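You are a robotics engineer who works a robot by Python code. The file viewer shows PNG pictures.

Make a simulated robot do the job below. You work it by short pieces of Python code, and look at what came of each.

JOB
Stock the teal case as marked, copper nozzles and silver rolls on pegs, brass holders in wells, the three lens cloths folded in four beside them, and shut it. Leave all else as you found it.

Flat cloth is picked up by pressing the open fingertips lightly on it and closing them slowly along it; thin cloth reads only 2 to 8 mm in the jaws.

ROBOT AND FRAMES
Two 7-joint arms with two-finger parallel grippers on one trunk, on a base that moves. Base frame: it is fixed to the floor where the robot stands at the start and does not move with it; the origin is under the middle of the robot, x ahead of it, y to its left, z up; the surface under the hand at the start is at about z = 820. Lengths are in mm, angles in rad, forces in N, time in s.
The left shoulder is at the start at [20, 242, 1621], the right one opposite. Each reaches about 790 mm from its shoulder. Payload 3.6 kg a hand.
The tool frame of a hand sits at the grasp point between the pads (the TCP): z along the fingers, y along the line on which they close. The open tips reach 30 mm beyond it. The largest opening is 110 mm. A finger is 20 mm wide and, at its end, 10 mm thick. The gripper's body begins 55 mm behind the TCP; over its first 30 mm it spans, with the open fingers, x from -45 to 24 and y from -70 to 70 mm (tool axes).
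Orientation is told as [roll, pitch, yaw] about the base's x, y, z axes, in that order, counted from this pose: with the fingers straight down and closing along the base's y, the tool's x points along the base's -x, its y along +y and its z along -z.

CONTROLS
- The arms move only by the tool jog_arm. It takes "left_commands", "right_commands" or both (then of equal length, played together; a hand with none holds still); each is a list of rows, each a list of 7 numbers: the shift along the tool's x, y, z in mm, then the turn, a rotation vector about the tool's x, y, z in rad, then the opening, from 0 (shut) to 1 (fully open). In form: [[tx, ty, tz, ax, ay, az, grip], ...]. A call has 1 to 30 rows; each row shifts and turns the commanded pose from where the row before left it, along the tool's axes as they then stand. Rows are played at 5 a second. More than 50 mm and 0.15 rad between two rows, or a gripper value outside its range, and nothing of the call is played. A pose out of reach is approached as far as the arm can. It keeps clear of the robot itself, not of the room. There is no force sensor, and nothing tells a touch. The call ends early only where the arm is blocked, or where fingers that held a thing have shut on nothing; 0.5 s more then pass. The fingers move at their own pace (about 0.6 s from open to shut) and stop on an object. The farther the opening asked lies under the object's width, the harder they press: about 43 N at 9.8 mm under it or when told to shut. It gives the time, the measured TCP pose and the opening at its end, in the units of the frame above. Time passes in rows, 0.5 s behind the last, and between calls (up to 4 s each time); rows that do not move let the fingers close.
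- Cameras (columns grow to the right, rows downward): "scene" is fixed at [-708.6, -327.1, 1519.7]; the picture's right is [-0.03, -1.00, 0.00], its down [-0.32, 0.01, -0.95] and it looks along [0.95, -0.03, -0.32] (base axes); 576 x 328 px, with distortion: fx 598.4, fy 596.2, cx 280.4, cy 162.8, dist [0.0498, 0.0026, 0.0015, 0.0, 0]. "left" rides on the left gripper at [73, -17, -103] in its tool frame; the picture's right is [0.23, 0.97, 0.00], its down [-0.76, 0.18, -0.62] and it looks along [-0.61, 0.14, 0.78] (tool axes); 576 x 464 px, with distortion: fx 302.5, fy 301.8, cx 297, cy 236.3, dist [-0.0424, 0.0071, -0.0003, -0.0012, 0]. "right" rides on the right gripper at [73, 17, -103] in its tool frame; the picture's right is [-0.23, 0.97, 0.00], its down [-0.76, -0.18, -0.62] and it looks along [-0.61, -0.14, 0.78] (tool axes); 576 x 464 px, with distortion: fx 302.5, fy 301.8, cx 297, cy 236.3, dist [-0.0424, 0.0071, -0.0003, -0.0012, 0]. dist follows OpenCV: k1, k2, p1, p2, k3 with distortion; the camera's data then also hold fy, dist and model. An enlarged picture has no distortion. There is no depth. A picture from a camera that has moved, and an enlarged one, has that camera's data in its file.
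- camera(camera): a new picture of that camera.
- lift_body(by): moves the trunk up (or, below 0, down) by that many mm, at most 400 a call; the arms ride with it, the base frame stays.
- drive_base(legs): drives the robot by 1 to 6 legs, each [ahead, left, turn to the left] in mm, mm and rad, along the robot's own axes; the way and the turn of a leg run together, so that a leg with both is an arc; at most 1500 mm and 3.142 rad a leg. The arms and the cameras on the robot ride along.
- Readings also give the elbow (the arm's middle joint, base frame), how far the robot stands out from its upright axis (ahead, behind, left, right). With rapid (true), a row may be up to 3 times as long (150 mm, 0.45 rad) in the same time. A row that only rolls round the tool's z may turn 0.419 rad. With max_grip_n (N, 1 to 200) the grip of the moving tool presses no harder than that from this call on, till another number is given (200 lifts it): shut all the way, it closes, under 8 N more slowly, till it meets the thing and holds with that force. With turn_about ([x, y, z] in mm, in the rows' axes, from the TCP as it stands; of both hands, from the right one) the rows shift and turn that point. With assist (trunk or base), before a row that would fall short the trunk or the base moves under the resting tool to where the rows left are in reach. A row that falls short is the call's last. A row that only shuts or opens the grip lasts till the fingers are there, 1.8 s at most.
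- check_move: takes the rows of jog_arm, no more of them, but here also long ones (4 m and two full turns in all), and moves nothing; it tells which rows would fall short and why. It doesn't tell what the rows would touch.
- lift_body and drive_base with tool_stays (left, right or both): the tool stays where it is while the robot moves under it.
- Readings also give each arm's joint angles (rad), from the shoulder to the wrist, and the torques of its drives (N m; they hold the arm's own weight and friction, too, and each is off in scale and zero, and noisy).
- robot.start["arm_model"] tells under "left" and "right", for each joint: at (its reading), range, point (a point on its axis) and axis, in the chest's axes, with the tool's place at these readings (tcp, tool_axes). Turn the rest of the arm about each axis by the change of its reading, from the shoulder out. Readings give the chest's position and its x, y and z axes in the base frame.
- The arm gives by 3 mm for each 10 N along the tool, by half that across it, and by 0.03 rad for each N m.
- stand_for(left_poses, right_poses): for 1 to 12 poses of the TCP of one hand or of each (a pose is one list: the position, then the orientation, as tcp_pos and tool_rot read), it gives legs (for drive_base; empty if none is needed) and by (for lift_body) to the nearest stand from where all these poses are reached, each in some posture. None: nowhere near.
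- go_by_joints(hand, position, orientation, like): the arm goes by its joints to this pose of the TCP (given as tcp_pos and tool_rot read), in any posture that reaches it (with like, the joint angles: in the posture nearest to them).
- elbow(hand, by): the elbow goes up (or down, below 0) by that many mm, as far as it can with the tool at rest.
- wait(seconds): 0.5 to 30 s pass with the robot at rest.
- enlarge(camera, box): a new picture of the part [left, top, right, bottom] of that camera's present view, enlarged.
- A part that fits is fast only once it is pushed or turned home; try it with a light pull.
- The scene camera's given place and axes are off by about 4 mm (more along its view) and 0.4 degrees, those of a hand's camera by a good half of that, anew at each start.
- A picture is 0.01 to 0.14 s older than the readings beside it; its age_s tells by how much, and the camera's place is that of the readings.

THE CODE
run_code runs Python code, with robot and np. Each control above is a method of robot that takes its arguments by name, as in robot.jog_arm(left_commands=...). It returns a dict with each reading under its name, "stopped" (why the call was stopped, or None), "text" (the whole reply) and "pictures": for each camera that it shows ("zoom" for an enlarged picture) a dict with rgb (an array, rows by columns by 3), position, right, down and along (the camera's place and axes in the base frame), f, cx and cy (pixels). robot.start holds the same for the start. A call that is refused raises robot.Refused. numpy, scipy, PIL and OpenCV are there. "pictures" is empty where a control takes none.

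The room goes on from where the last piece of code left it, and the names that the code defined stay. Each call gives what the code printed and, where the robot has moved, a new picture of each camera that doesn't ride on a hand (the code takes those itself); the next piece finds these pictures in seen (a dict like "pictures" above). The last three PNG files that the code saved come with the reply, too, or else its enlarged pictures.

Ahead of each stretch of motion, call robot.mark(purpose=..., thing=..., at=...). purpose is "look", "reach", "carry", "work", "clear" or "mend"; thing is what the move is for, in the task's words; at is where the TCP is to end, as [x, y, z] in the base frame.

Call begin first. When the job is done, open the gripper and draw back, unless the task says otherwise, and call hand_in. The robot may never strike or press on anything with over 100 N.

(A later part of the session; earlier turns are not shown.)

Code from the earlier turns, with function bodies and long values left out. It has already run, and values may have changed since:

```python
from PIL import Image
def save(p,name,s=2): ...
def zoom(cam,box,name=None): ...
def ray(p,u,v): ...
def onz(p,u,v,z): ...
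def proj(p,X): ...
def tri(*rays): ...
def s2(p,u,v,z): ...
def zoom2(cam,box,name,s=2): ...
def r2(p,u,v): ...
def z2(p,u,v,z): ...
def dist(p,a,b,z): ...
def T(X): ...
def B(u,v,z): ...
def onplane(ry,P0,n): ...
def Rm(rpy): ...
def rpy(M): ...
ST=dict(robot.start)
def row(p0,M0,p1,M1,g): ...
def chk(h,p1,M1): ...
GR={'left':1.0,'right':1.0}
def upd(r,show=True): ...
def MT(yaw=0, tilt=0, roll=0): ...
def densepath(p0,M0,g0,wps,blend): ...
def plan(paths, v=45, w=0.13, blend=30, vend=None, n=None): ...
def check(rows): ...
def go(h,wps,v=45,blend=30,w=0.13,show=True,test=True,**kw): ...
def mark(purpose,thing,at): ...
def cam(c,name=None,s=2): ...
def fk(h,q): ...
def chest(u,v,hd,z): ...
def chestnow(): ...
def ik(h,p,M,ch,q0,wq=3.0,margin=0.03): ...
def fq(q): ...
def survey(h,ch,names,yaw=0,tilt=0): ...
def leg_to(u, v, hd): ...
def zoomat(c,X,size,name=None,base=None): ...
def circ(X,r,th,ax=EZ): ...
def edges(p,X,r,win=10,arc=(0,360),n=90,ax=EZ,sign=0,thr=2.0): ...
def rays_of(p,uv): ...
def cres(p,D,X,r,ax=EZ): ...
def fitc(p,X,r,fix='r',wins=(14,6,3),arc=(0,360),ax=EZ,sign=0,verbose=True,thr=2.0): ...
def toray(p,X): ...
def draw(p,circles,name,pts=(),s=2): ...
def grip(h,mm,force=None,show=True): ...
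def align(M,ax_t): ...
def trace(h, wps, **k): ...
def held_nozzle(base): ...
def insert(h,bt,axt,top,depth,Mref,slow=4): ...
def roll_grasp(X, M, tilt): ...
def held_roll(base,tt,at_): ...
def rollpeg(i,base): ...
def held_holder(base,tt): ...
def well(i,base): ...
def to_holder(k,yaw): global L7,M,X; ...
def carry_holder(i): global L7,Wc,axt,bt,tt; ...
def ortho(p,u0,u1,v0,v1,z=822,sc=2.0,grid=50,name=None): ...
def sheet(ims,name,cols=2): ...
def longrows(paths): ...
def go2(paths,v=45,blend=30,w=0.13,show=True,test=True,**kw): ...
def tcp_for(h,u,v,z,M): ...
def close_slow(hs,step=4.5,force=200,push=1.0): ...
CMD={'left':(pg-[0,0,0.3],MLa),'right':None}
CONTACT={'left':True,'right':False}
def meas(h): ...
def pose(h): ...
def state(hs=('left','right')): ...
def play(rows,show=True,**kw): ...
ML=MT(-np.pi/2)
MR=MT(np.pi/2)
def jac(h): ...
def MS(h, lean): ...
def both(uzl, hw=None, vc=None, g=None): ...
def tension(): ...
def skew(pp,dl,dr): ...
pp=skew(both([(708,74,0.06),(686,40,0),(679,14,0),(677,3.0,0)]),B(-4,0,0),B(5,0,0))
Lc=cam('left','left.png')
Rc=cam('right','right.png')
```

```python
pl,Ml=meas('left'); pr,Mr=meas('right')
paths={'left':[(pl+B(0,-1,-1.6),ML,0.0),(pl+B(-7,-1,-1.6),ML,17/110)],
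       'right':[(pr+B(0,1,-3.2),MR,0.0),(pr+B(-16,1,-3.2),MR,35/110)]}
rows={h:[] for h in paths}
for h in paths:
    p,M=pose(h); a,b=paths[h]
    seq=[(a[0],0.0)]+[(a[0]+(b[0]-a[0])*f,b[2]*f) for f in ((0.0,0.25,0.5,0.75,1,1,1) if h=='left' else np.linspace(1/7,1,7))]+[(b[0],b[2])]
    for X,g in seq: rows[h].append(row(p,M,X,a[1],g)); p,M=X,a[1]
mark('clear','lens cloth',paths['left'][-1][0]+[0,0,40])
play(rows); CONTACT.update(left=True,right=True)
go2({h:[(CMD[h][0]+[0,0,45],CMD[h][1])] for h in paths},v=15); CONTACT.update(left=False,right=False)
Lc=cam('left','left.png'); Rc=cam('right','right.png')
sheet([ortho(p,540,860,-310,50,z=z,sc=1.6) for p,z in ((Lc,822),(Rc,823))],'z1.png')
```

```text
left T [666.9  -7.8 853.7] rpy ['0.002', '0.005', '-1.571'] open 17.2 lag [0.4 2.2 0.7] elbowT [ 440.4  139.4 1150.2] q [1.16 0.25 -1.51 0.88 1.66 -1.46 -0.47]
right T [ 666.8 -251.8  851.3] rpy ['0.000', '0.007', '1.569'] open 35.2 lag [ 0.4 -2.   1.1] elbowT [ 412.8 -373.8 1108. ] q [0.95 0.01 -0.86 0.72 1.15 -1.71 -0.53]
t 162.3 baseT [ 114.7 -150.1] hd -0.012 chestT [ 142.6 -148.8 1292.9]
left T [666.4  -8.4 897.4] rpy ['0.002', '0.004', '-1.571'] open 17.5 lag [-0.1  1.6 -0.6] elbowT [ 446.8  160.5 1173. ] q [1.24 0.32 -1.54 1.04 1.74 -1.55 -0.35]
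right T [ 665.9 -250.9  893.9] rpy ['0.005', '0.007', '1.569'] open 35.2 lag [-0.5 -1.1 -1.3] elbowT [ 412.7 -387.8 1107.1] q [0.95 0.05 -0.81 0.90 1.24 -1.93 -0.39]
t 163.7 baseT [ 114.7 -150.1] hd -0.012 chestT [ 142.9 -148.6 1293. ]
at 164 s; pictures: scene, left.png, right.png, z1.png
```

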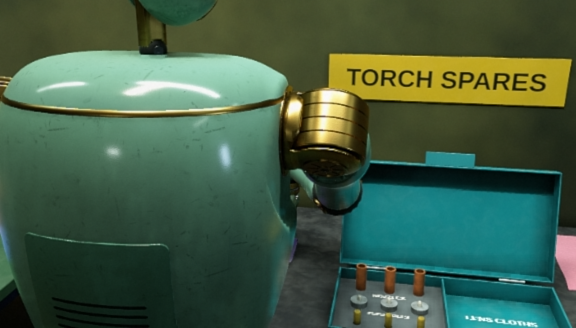

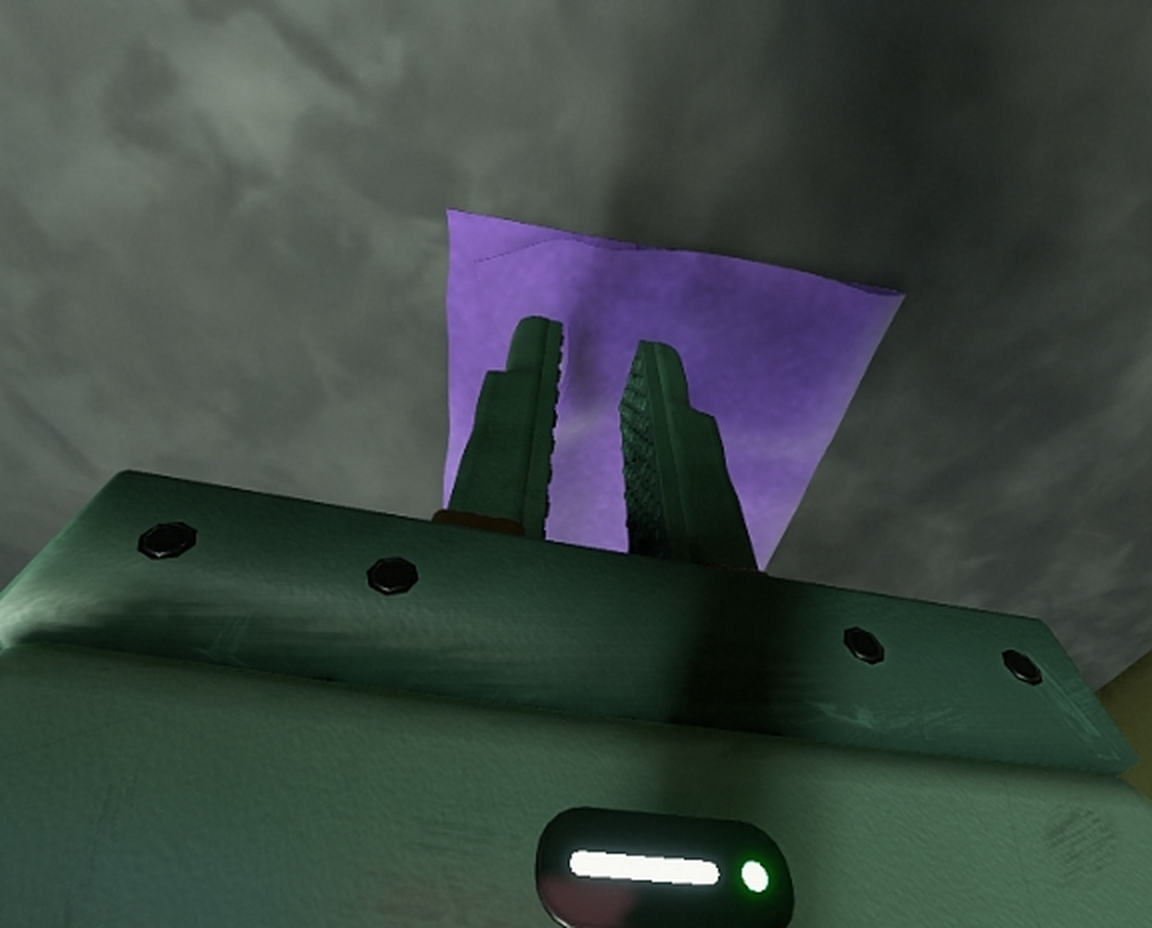

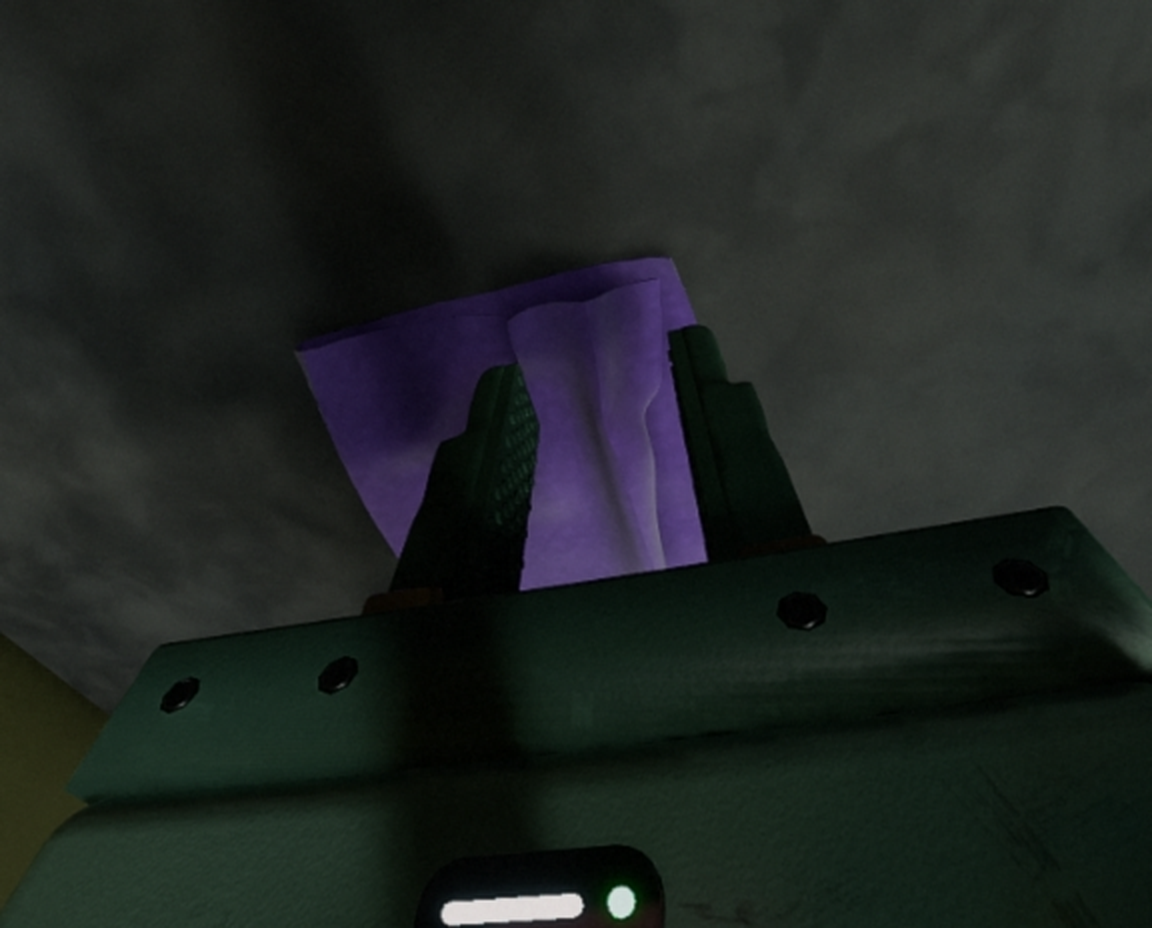

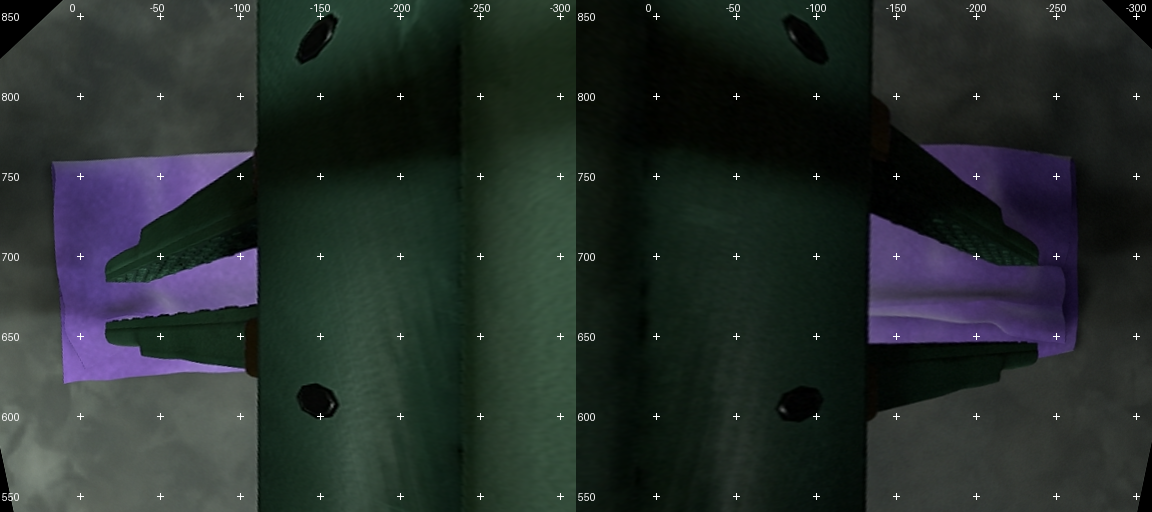

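```python
mark('reach','lens cloth',B(697,-125,850))
paths={'left':[(B(666,5,945),MT(-1.2),25/110),(B(664,35,970),MT(-0.6),32/110),(B(662,55,975),MT(0),38/110)],
       'right':[(B(650,-250,945),MT(1.25),38/110),(B(510,-280,990),MT(0.7),38/110),(B(410,-420,1010),MT(0),38/110)]}
go2(paths,blend=40,w=0.145)
lg=leg_to(150,-330,0.0); print(lg)
upd(robot.drive_base(legs=[lg]))
Lc=cam('left','left.png')
ortho(Lc,600,800,-290,40,z=822,sc=3,name='z1.png')
```

```text
left T [662.2  55.1 974.3] rpy ['-0.002', '0.000', '0.005'] open 38.4 lag [ 0.2  0.1 -0.7] elbowT [ 441.8  230.  1235. ] q [1.45 0.56 -1.67 1.29 1.94 -1.59 1.25]
right T [ 410.  -420.7 1009.5] rpy ['0.004', '-0.003', '0.002'] open 38.2 lag [-0.  -0.7 -0.5] elbowT [ 253.6 -664.  1169. ] q [0.61 1.12 -0.81 2.42 1.89 -2.12 1.82]
t 167.2 baseT [ 114.7 -150.1] hd -0.012 chestT [ 143.  -148.7 1292.5]
[36.39034508598381, -179.63672720276935, 0.01200000000000001]
left T [ 695.3 -117.6  974.3] rpy ['-0.003', '0.000', '0.014'] open 38.4 lag [  33.3 -172.6   -0.7] elbowT [ 472.4   54.5 1234.9] q [1.45 0.56 -1.67 1.29 1.94 -1.59 1.25]
right T [ 447.6 -595.7 1009.6] rpy ['0.004', '-0.003', '0.012'] open 38.2 lag [  37.6 -175.7   -0.4] elbowT [ 293.8 -840.3 1169.2] q [0.61 1.12 -0.81 2.42 1.89 -2.12 1.82]
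t 169.3 baseT [ 154.7 -330. ] hd -0.005 chestT [ 178.1 -326.4 1292.4]
at 169 s; pictures: scene, left.png, z1.png
```

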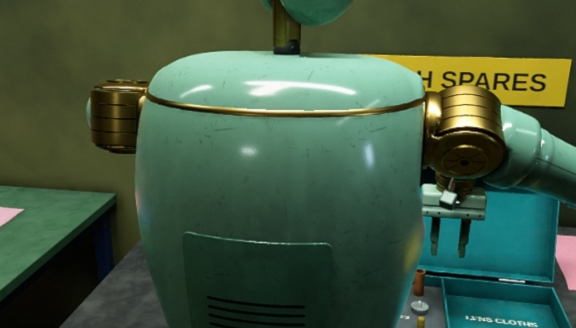

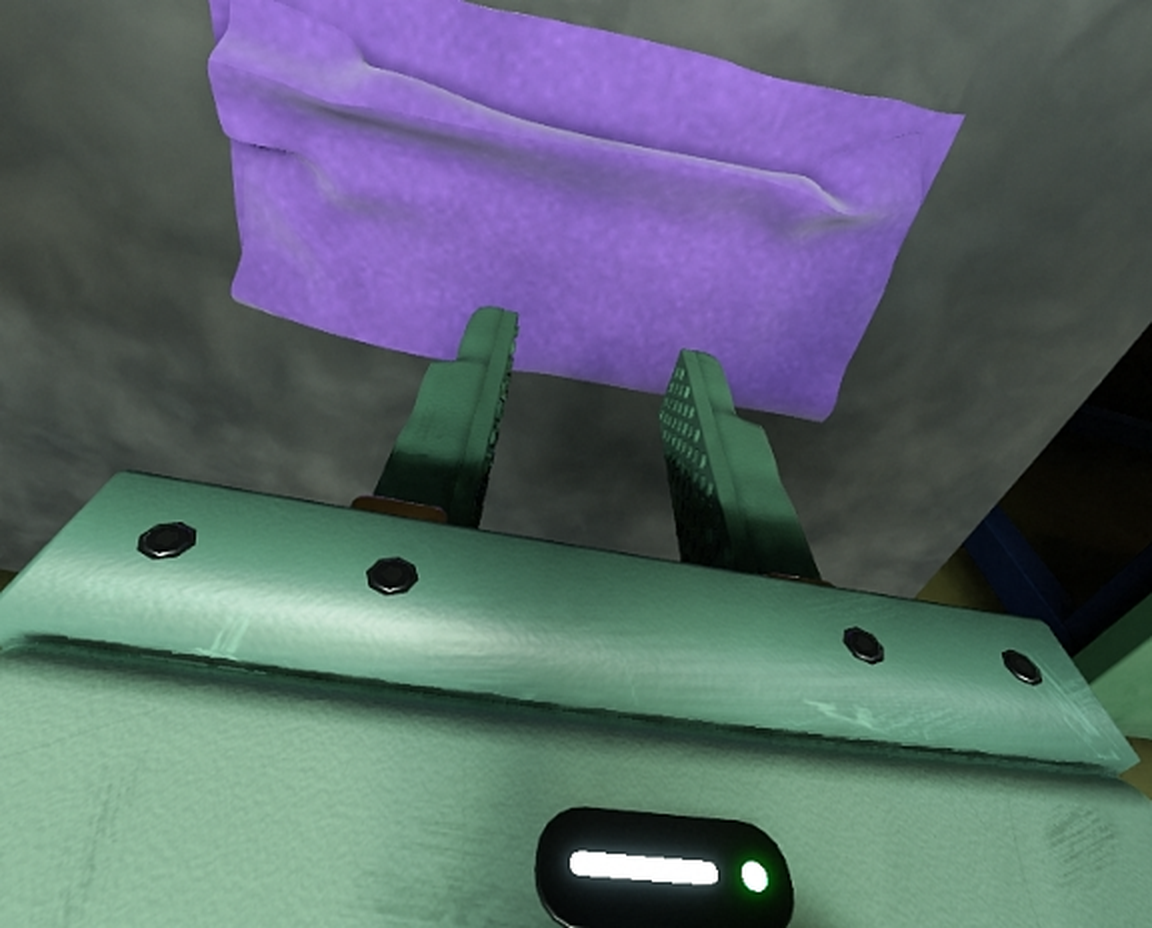

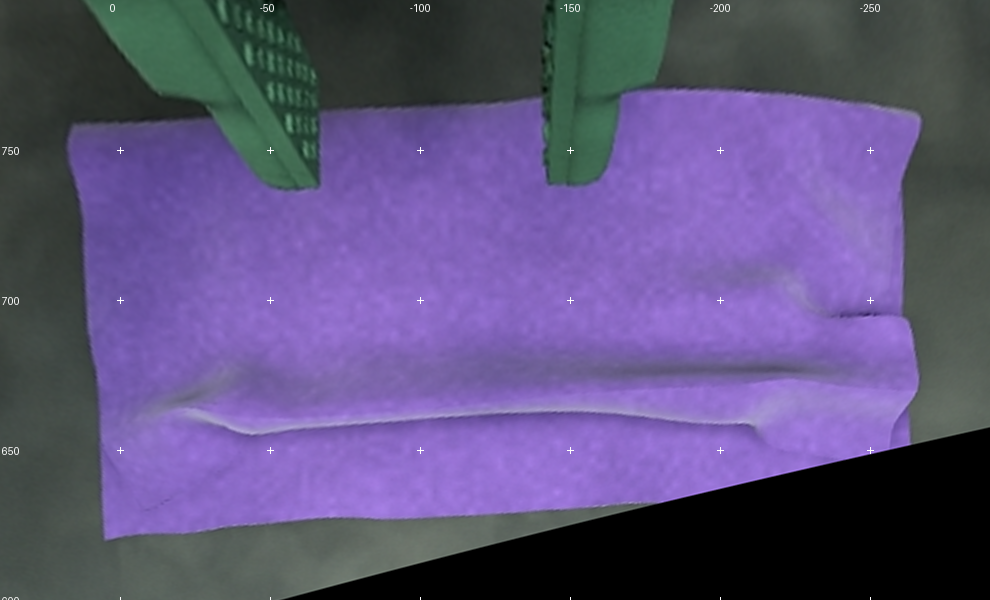

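```python
def enh(p,name,s=2):
    a=p['rgb'].astype(float); g=a.mean(2); m=(a[...,2]>a[...,1]+15)|(g>110)
    lo,hi=np.percentile(g[m],[0.5,99.8]); b=np.clip((g-lo)/(hi-lo),0,1)*255
    Image.fromarray(b.astype('u1')).resize((a.shape[1]*s,a.shape[0]*s),Image.BICUBIC).save(name)
p=zoom('left',[340,20,490,140]); enh(p,'z1.png')
p=zoom('left',[95,0,245,120]); enh(p,'z2.png')
p=zoom('left',[220,0,370,120]); enh(p,'z3.png')
```

```text
at 169 s; pictures: z1.png, z2.png, z3.png
```

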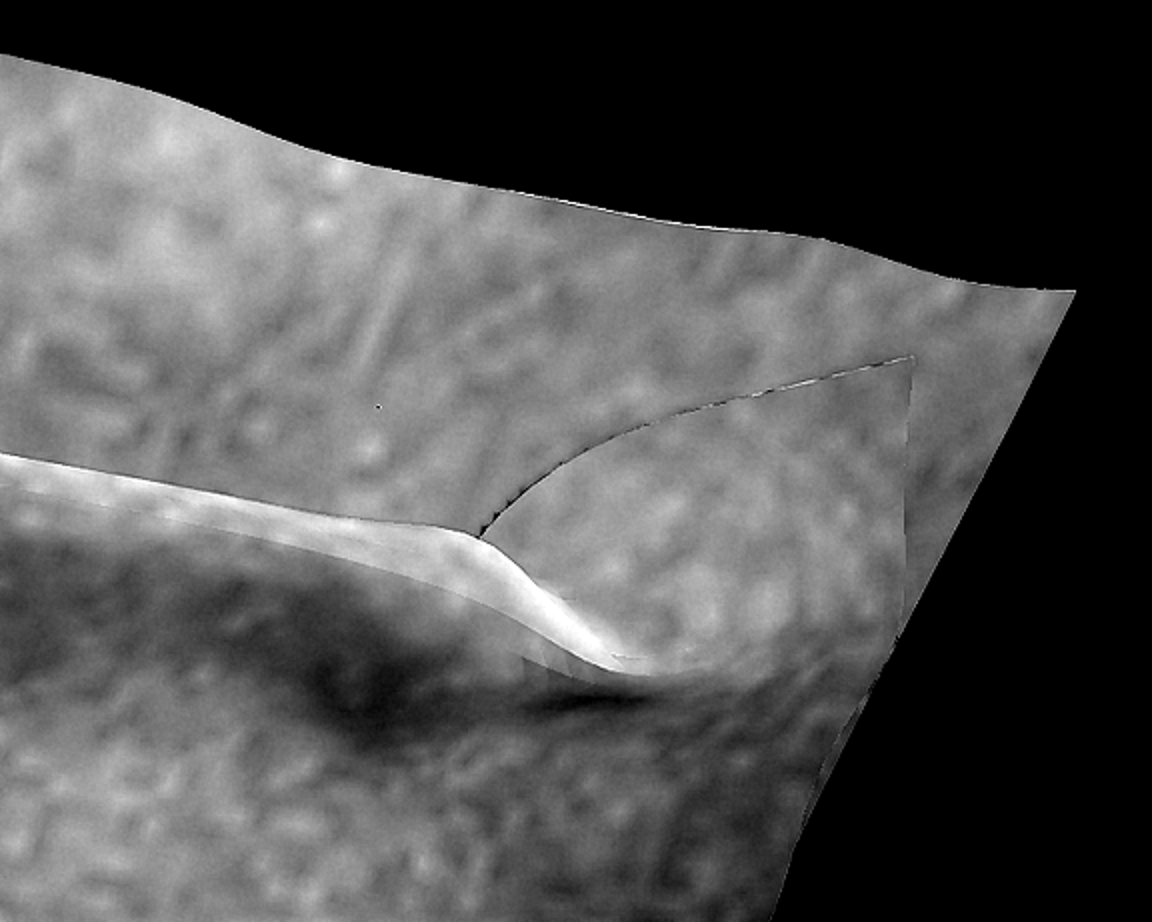

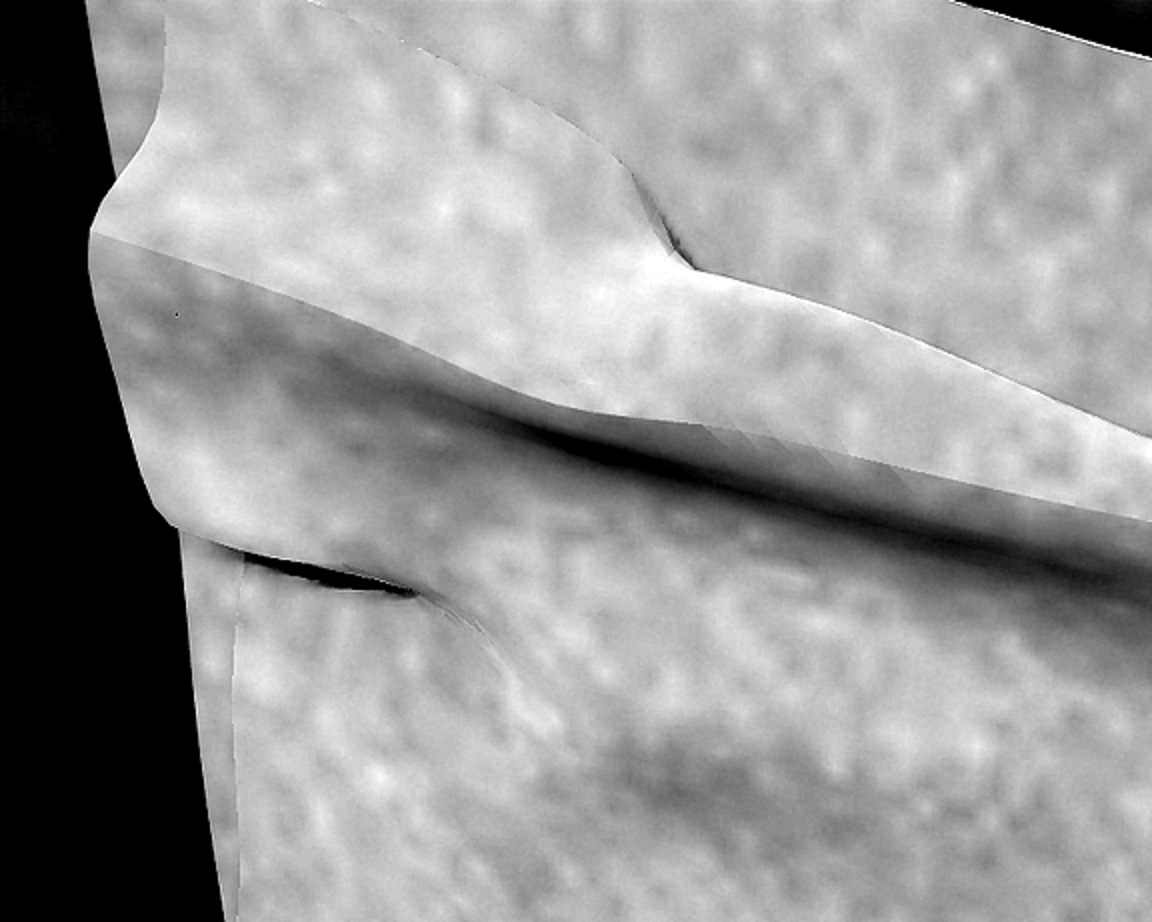

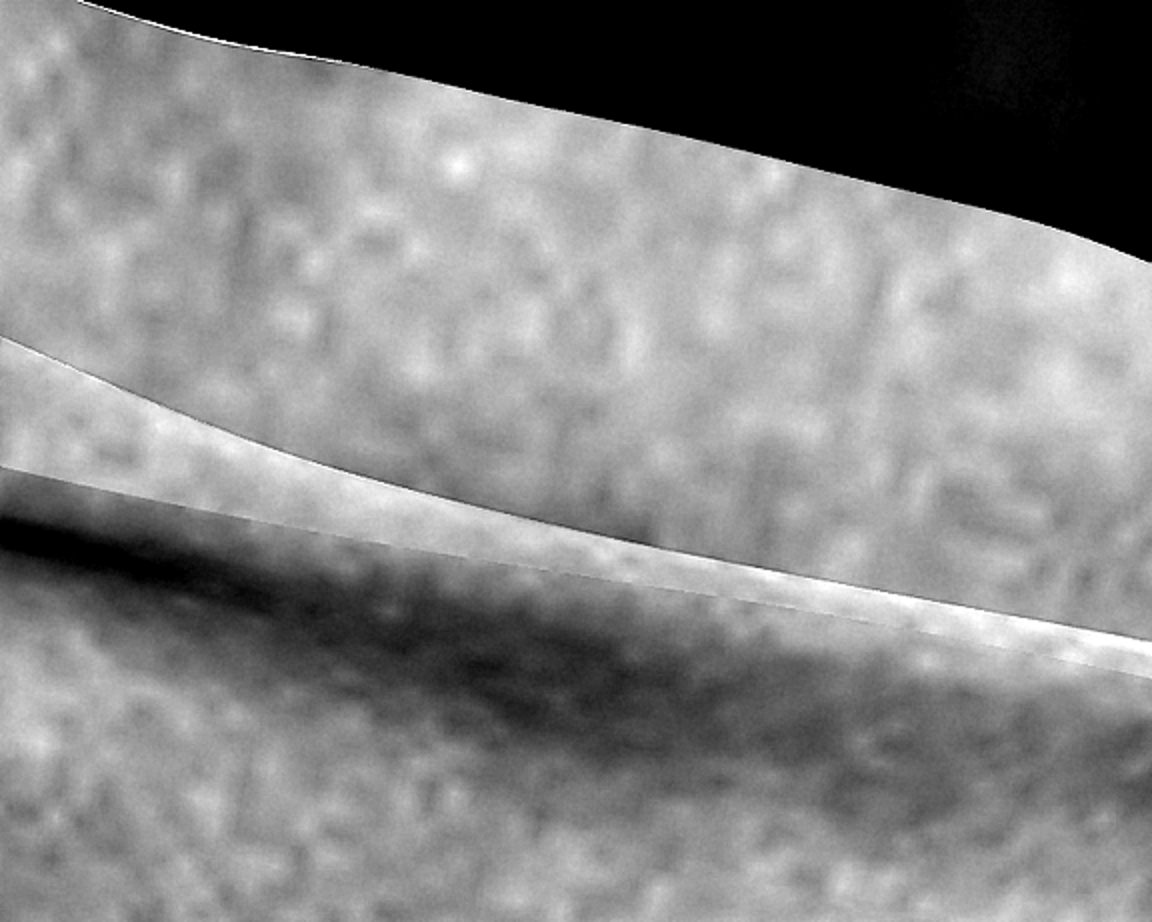

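```python
M=MT(0.045); pg=tcp_for('left',697,-125.5,850.0,M)
go('left',[(pg+[0,0,16],M,44/110),(pg,M,44/110)],v=[28,5],blend=3); CONTACT['left']=True
lag=meas('left')[0][2]-pg[2]; print('lag',lag,ST['left_joint torques'])
close_slow(['left'],push=float(np.clip(3.5-lag,0,2.5)))
Lc=cam('left','left.png')
```

```text
left T [ 699.8 -124.7  853.5] rpy ['-0.002', '0.000', '0.042'] open 43.0 lag [ 0.3 -0.3  3.5] elbowT [ 470.2    3.8 1164.9] q [1.22 0.38 -1.65 0.94 1.76 -1.36 1.04]
t 171.4 baseT [ 154.7 -329.8] hd -0.003 chestT [ 177.  -326.9 1292.6]
lag 3.5 [10.19, 0.9, 2.69, 0.58, -0.12, 0.28, 0.15]
left T [ 699.8 -124.5  853.5] rpy ['-0.002', '0.000', '0.043'] open 1.6 lag [ 0.2 -0.1  3.5] elbowT [ 470.2    3.8 1164.9] q [1.22 0.38 -1.65 0.94 1.76 -1.36 1.05]
t 175.4 baseT [ 154.7 -329.8] hd -0.003 chestT [ 177.1 -326.7 1292.4]
at 175 s; pictures: scene, left.png
```

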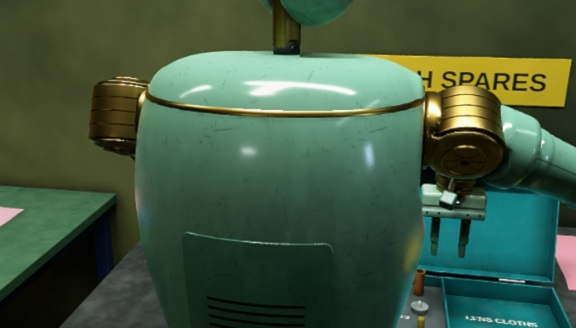

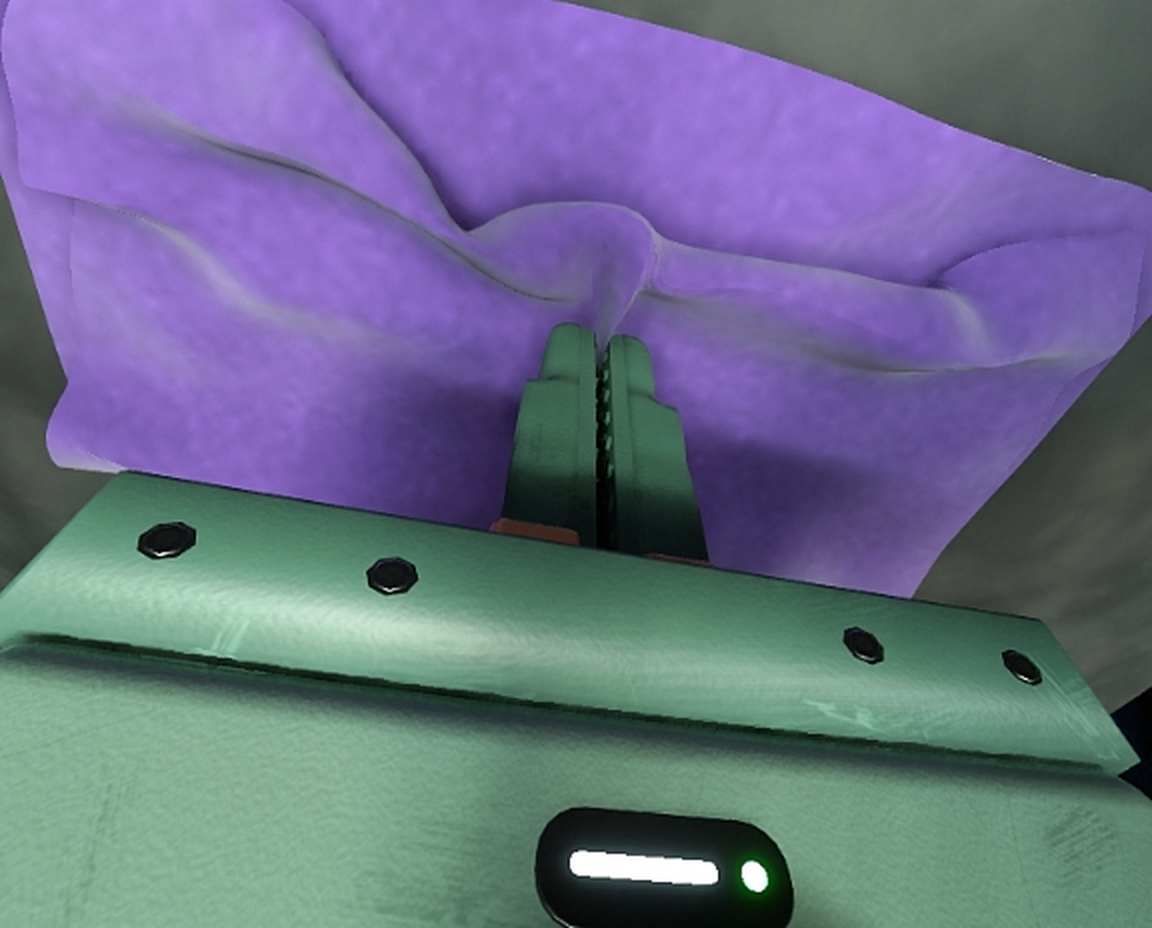

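```python
mark('mend','lens cloth',B(697,-125,960))
rows={'left':[[0,0,-1.2,0,0,0,0.]]+[[0,0,0,0,0,0,float(g)] for g in np.linspace(5,43,7)/110]+[[0,0,0,0,0,0,43/110]]}
play(rows,show=False)
ML=MT(-np.pi/2); MR=MT(np.pi/2)
p0,M0=pose('left'); pr,Mr=pose('right')
paths={'left':[(p0+[0,0,50],M0,43/110),(B(720,-150,1000),MT(-1.2),30/110)],
       'right':[(pr+B(0,0,10),MT(0.3),36/110),(B(470,-470,1030),MT(1.2),30/110)]}
go2(paths,v=[25,45],blend=25,w=0.145); CONTACT['left']=False
upd(robot.drive_base(legs=[leg_to(150,-170,0.0)]),False)
upd(robot.lift_body(by=-68))
Lc=cam('left','left.png'); Rc=cam('right','right.png')
```

```text
left T [ 719.8 -150.1 1000.8] rpy ['0.000', '0.000', '-1.201'] open 30.6 lag [-0.2 -0.1  0.8] elbowT [ 486.5   18.6 1229.2] q [1.42 0.43 -1.51 1.15 1.95 -1.75 0.07]
right T [ 470.6 -469.5 1029.9] rpy ['0.000', '0.002', '1.197'] open 32.2 lag [ 0.6  0.5 -0.1] elbowT [ 407.1 -737.4 1132.1] q [0.94 0.65 -1.09 2.30 2.14 -2.49 1.22]
t 180.7 baseT [ 154.7 -329.9] hd -0.005 chestT [ 178.1 -326.5 1292.2]
left T [713.8   8.2 933.8] rpy ['-0.002', '0.000', '-1.192'] open 30.6 lag [ -6.2 158.2 -66.2] elbowT [ 485.5  185.3 1136. ] q [1.36 0.46 -1.34 1.26 1.88 -1.89 0.17]
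right T [ 465.4 -313.4  963.3] rpy ['-0.003', '0.000', '1.199'] open 32.2 lag [ -4.6 156.6 -66.7] elbowT [ 455.9 -601.6 1178.1] q [1.52 0.74 -1.67 2.36 1.90 -1.83 1.01]
t 184.2 baseT [ 146.7 -171.1] hd 0.005 chestT [ 188.7 -171.2 1225.3]
at 184 s; pictures: scene, left.png, right.png
```

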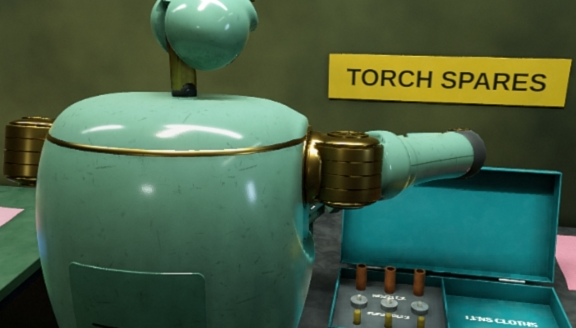

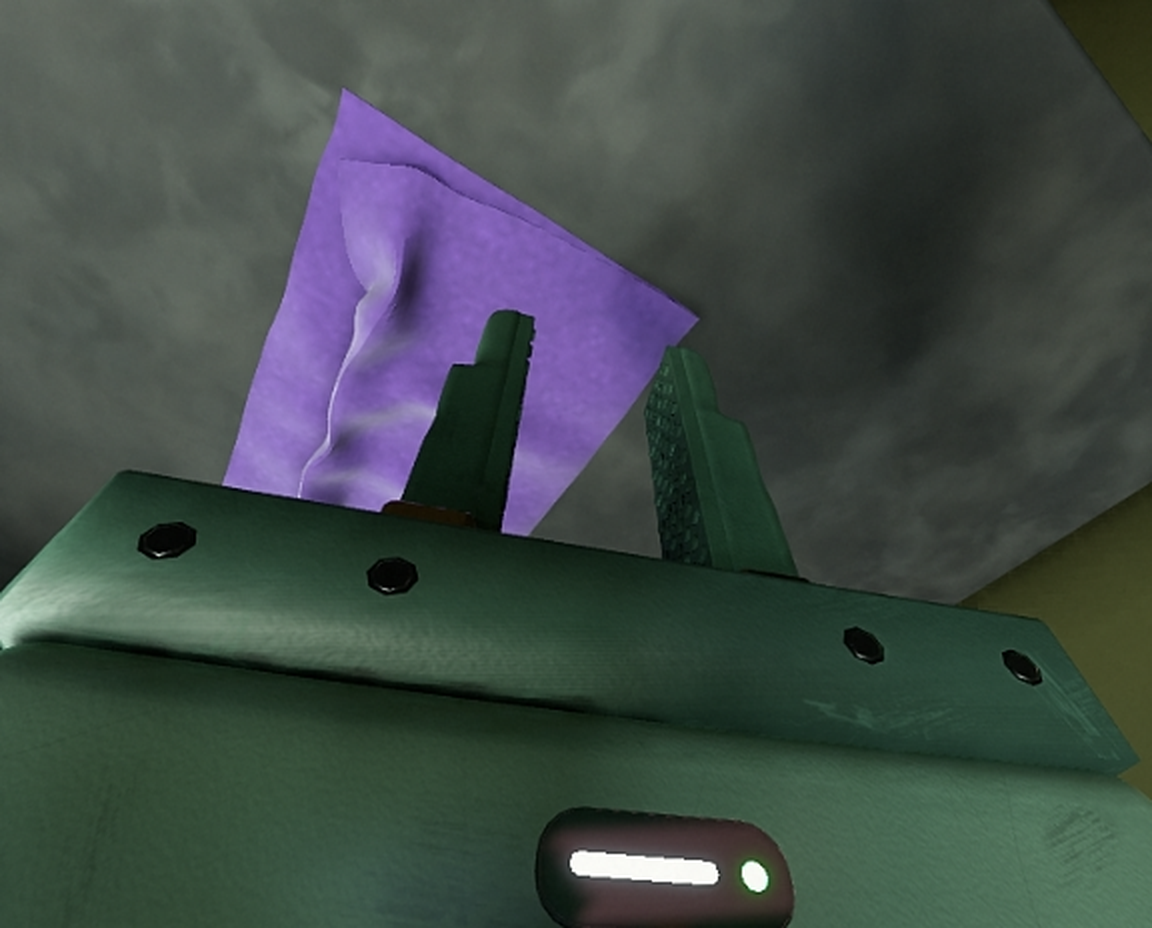

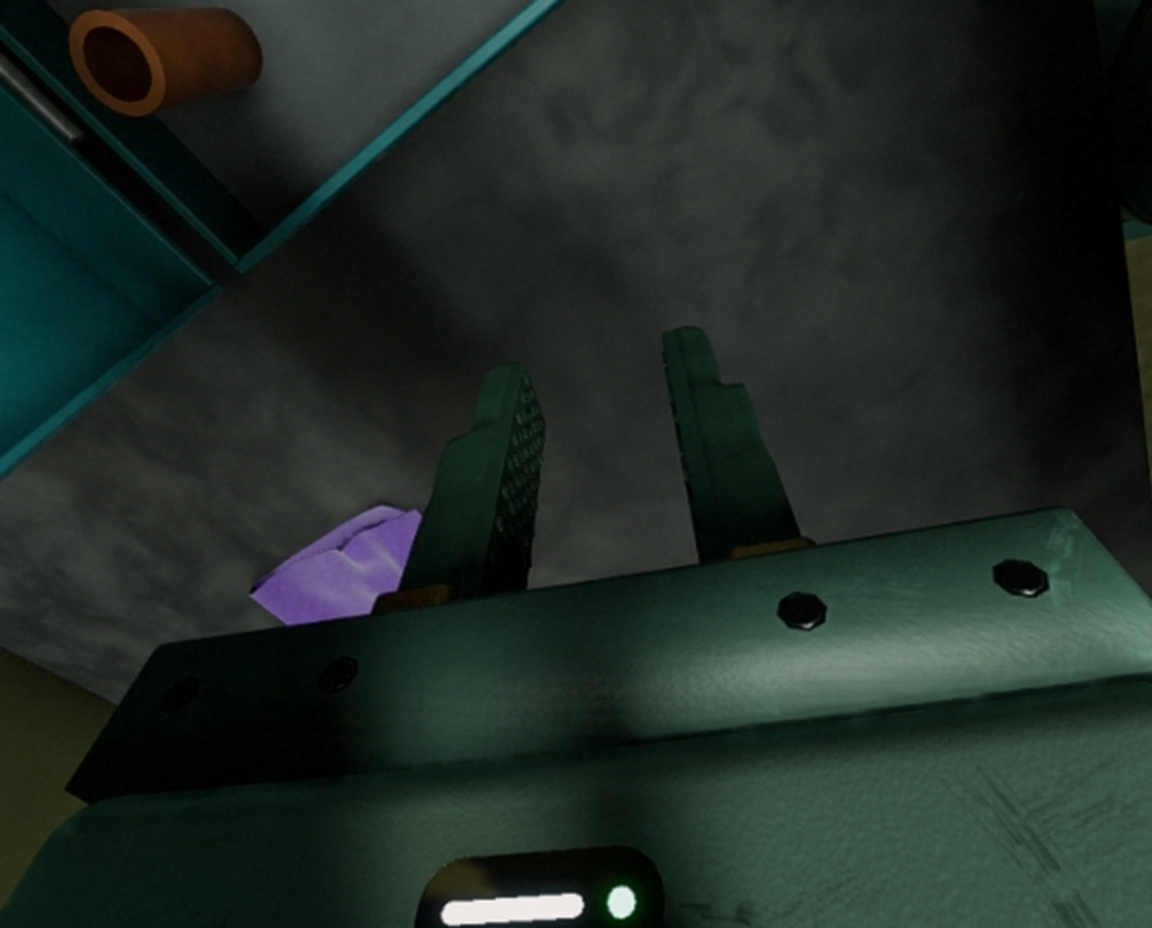

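```python
mark('reach','lens cloth',B(750,0,852))
paths={'left':[(B(728,5,925),MT(-1.35),28/110),(B(748,0,895),ML,26/110)],
       'right':[(B(545,-258,945),MT(1.45),28/110),(B(752,-246,895),MR,26/110)]}
go2(paths,blend=40,w=0.145)
Lc=cam('left','left.png'); Rc=cam('right','right.png')
sheet([ortho(p,600,800,-290,40,z=z,sc=3) for p,z in ((Lc,822),(Rc,823))],'z1.png',cols=1)
```

```text
left T [747.7   0.3 894.1] rpy ['-0.001', '0.000', '-1.571'] open 27.6 lag [-0.3  0.3 -0.9] elbowT [ 494.9  137.3 1118.1] q [1.31 0.30 -1.28 0.93 1.75 -1.80 -0.41]
right T [ 751.2 -244.3  893.5] rpy ['0.009', '0.004', '1.576'] open 26.0 lag [-0.8  1.7 -1.5] elbowT [ 509.8 -392.  1133.9] q [1.38 0.03 -1.42 0.68 1.80 -1.72 -0.40]
t 186.3 baseT [ 146.8 -171.1] hd 0.005 chestT [ 189.  -171.  1225.2]
at 186 s; pictures: scene, left.png, right.png, z1.png
```

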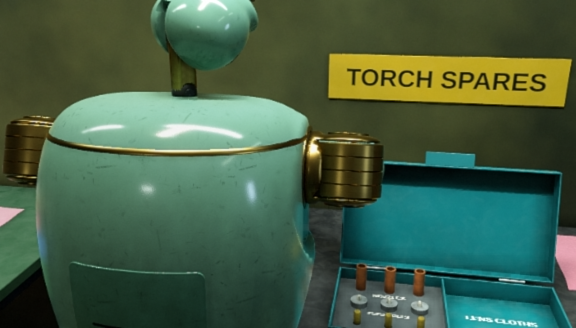

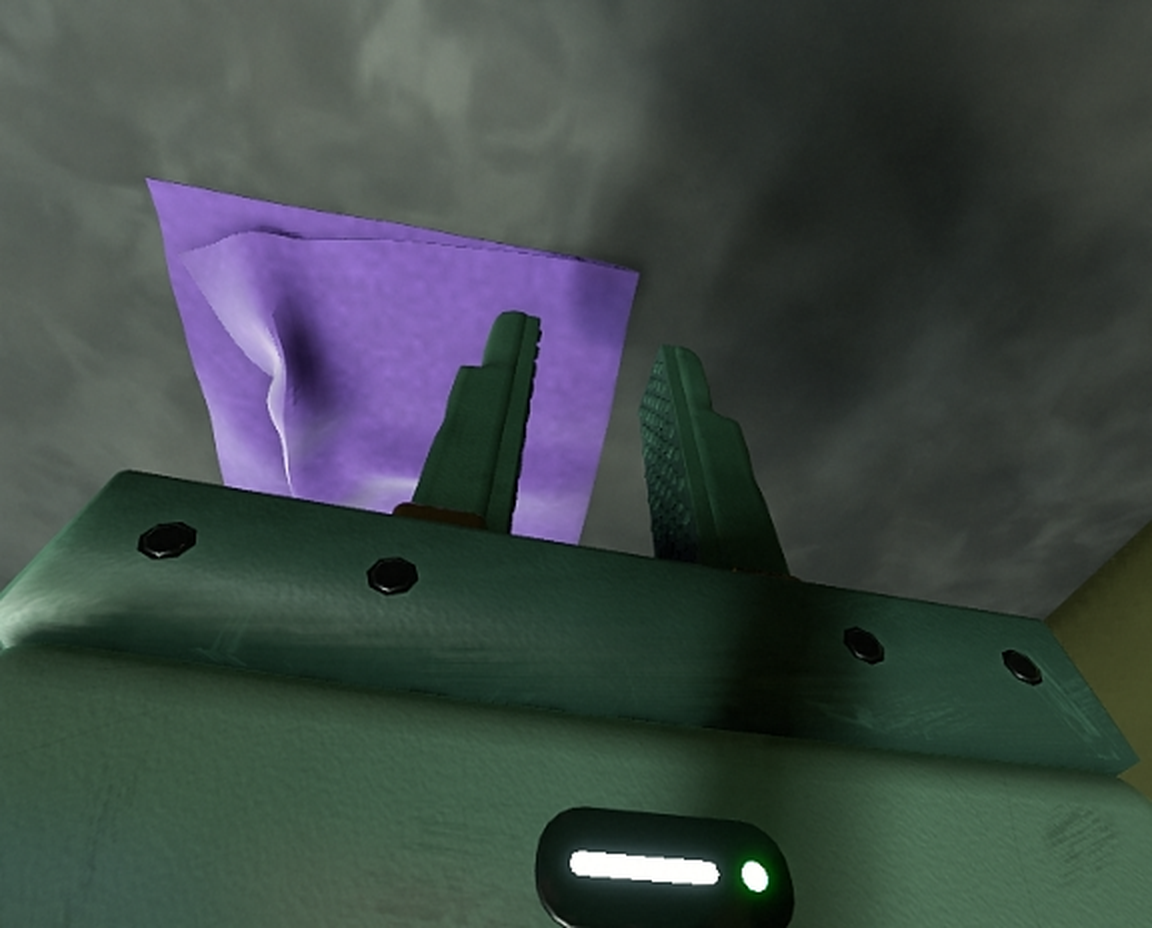

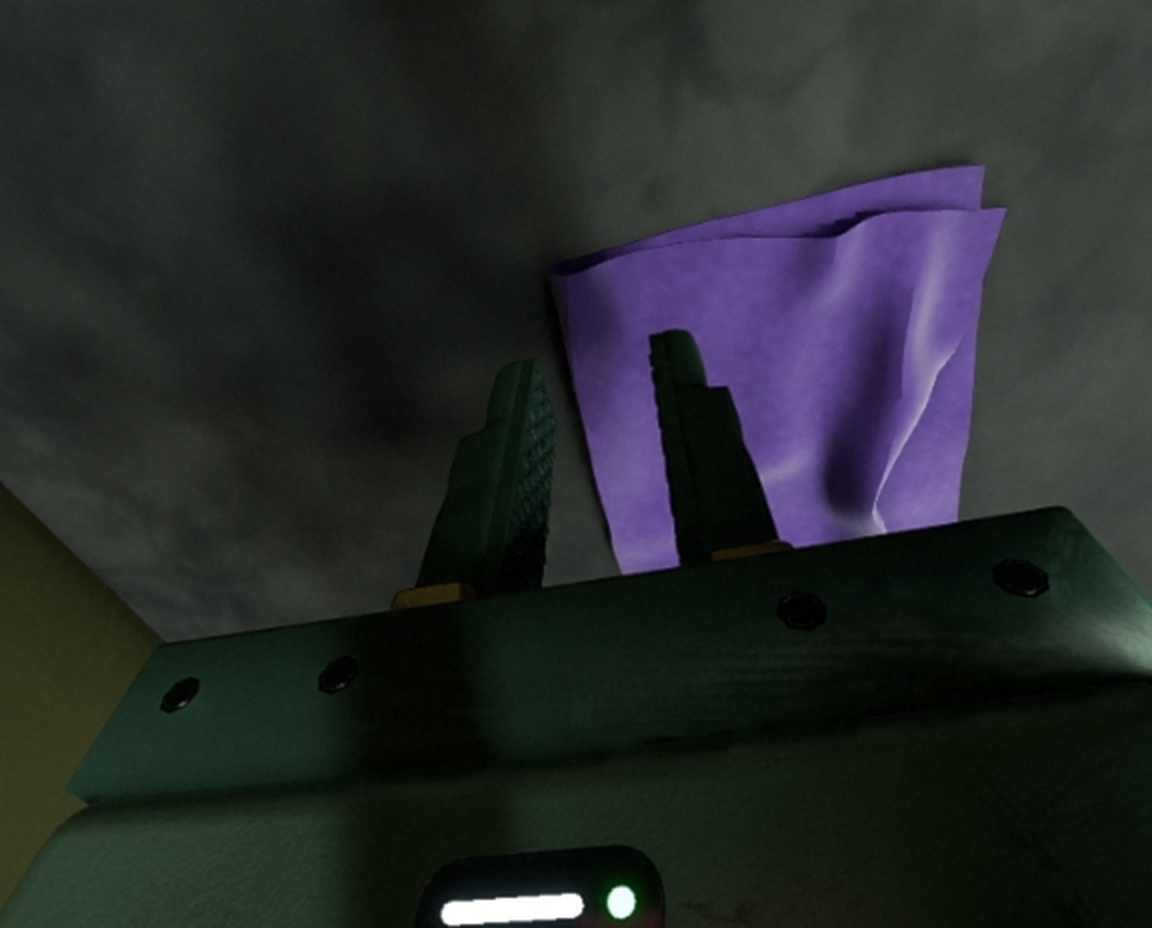

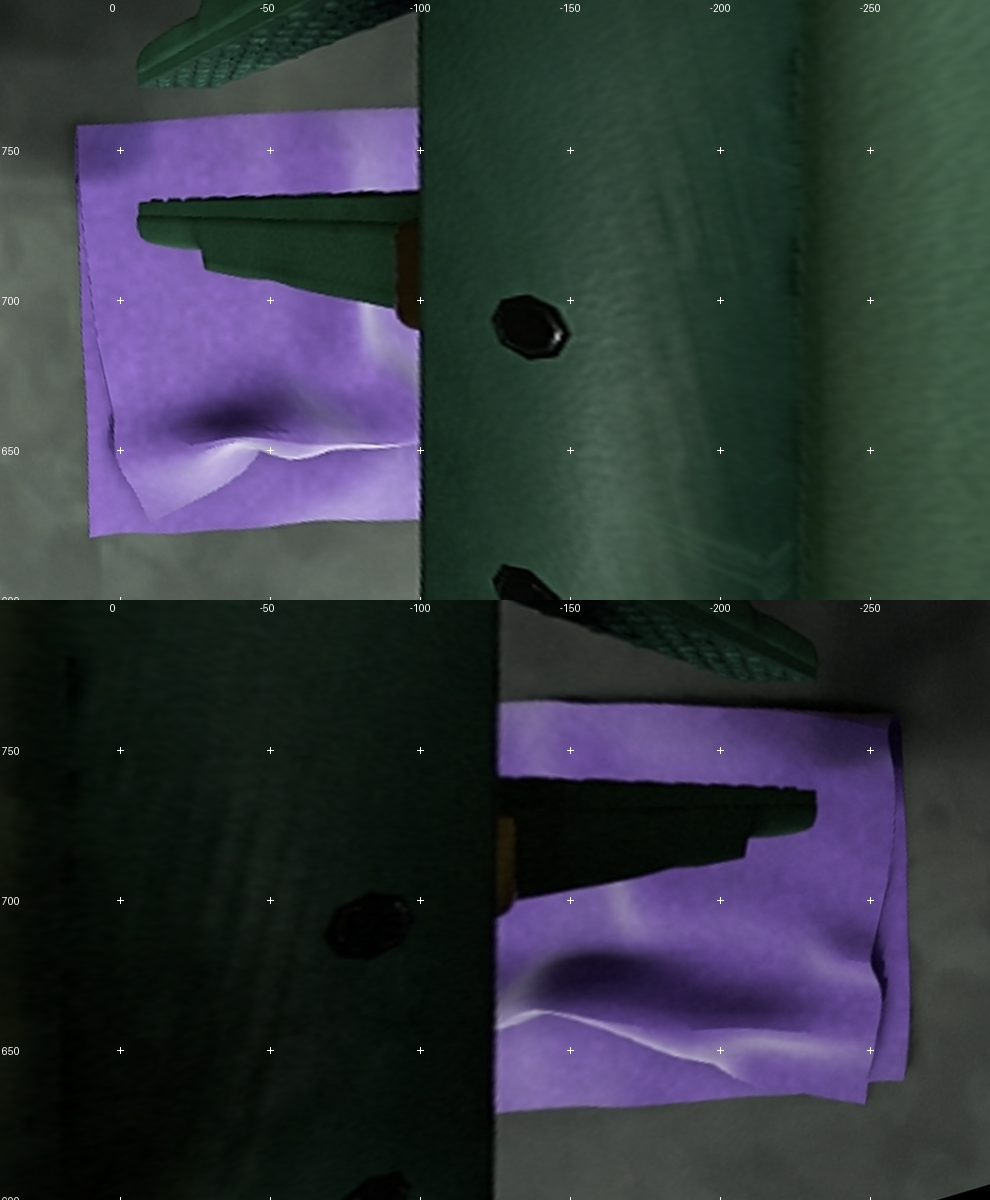

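```python
def press2(tg,want=3.0,v=(22,5),above=12):
    go2({h:[(t[0]+[0,0,above],t[1],t[2]),(t[0],t[1],t[2])] for h,t in tg.items()},v=list(v),blend=3)
    for h in tg: CONTACT[h]=True
    lag={h:meas(h)[0][2]-CMD[h][0][2] for h in tg}; print('lag',lag)
    return {h:float(np.clip(want-lag[h],-2,3.0)) for h in tg}
def pinch2(push,shift={},step=4.0,show=True):
    hs=list(push); n=int(max(GR[h] for h in hs)*110//step); n=max(n,2); rows={}
    for h in hs:
        p,M=pose(h); k=max(2,min(n,int(GR[h]*110//3.3))); d=M.T@np.array(shift.get(h,np.zeros(3)))/k
        dz=M.T@np.array([0,0,-push[h]])
        rows[h]=[list(map(float,dz))+[0,0,0,float(GR[h])]]+[list(map(float,d))+[0,0,0,float(GR[h]*(1-(i+1)/k))] for i in range(k)]+[[0,0,0,0,0,0,0.]]*(n-k+1)
    play(rows,show=show,max_grip_n=200)
tg={'left':(tcp_for('left',758,1.5,850.5,ML),ML,20/110),'right':(tcp_for('right',754,-247,848,MR),MR,31.5/110)}
push=press2(tg)
pinch2(push,{'left':B(-27,0,0),'right':B(-1.5,0,0)})
Lc=cam('left','left.png'); Rc=cam('right','right.png')
```

```text
left T [759.5  -1.3 853.3] rpy ['0.001', '0.002', '-1.573'] open 20.7 lag [ 0.5 -0.2  2.8] elbowT [ 496.7  101.7 1107. ] q [1.27 0.18 -1.27 0.68 1.65 -1.67 -0.60]
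right T [ 757.6 -249.5  850.5] rpy ['-0.005', '0.002', '1.569'] open 31.1 lag [ 1.4 -1.   2.5] elbowT [ 500.8 -356.1 1121. ] q [1.33 -0.09 -1.41 0.40 1.71 -1.57 -0.61]
t 187.7 baseT [ 146.7 -171.1] hd 0.005 chestT [ 188.5 -171.2 1225.4]
lag {'left': np.float64(2.7999999999999545), 'right': np.float64(2.5)}
left T [733.5  -1.9 853.8] rpy ['0.005', '-0.002', '-1.574'] open 0.0 lag [ 1.5 -0.8  3.5] elbowT [ 485.1  140.1 1096.2] q [1.23 0.31 -1.29 0.96 1.66 -1.71 -0.43]
right T [ 756.6 -248.9  850.8] rpy ['-0.007', '-0.002', '1.574'] open 1.8 lag [ 1.9 -0.4  3.3] elbowT [ 501.2 -362.1 1119.2] q [1.33 -0.07 -1.41 0.44 1.71 -1.57 -0.59]
t 190.1 baseT [ 146.7 -171.1] hd 0.005 chestT [ 189.  -171.3 1225.2]
at 190 s; pictures: scene, left.png, right.png
```

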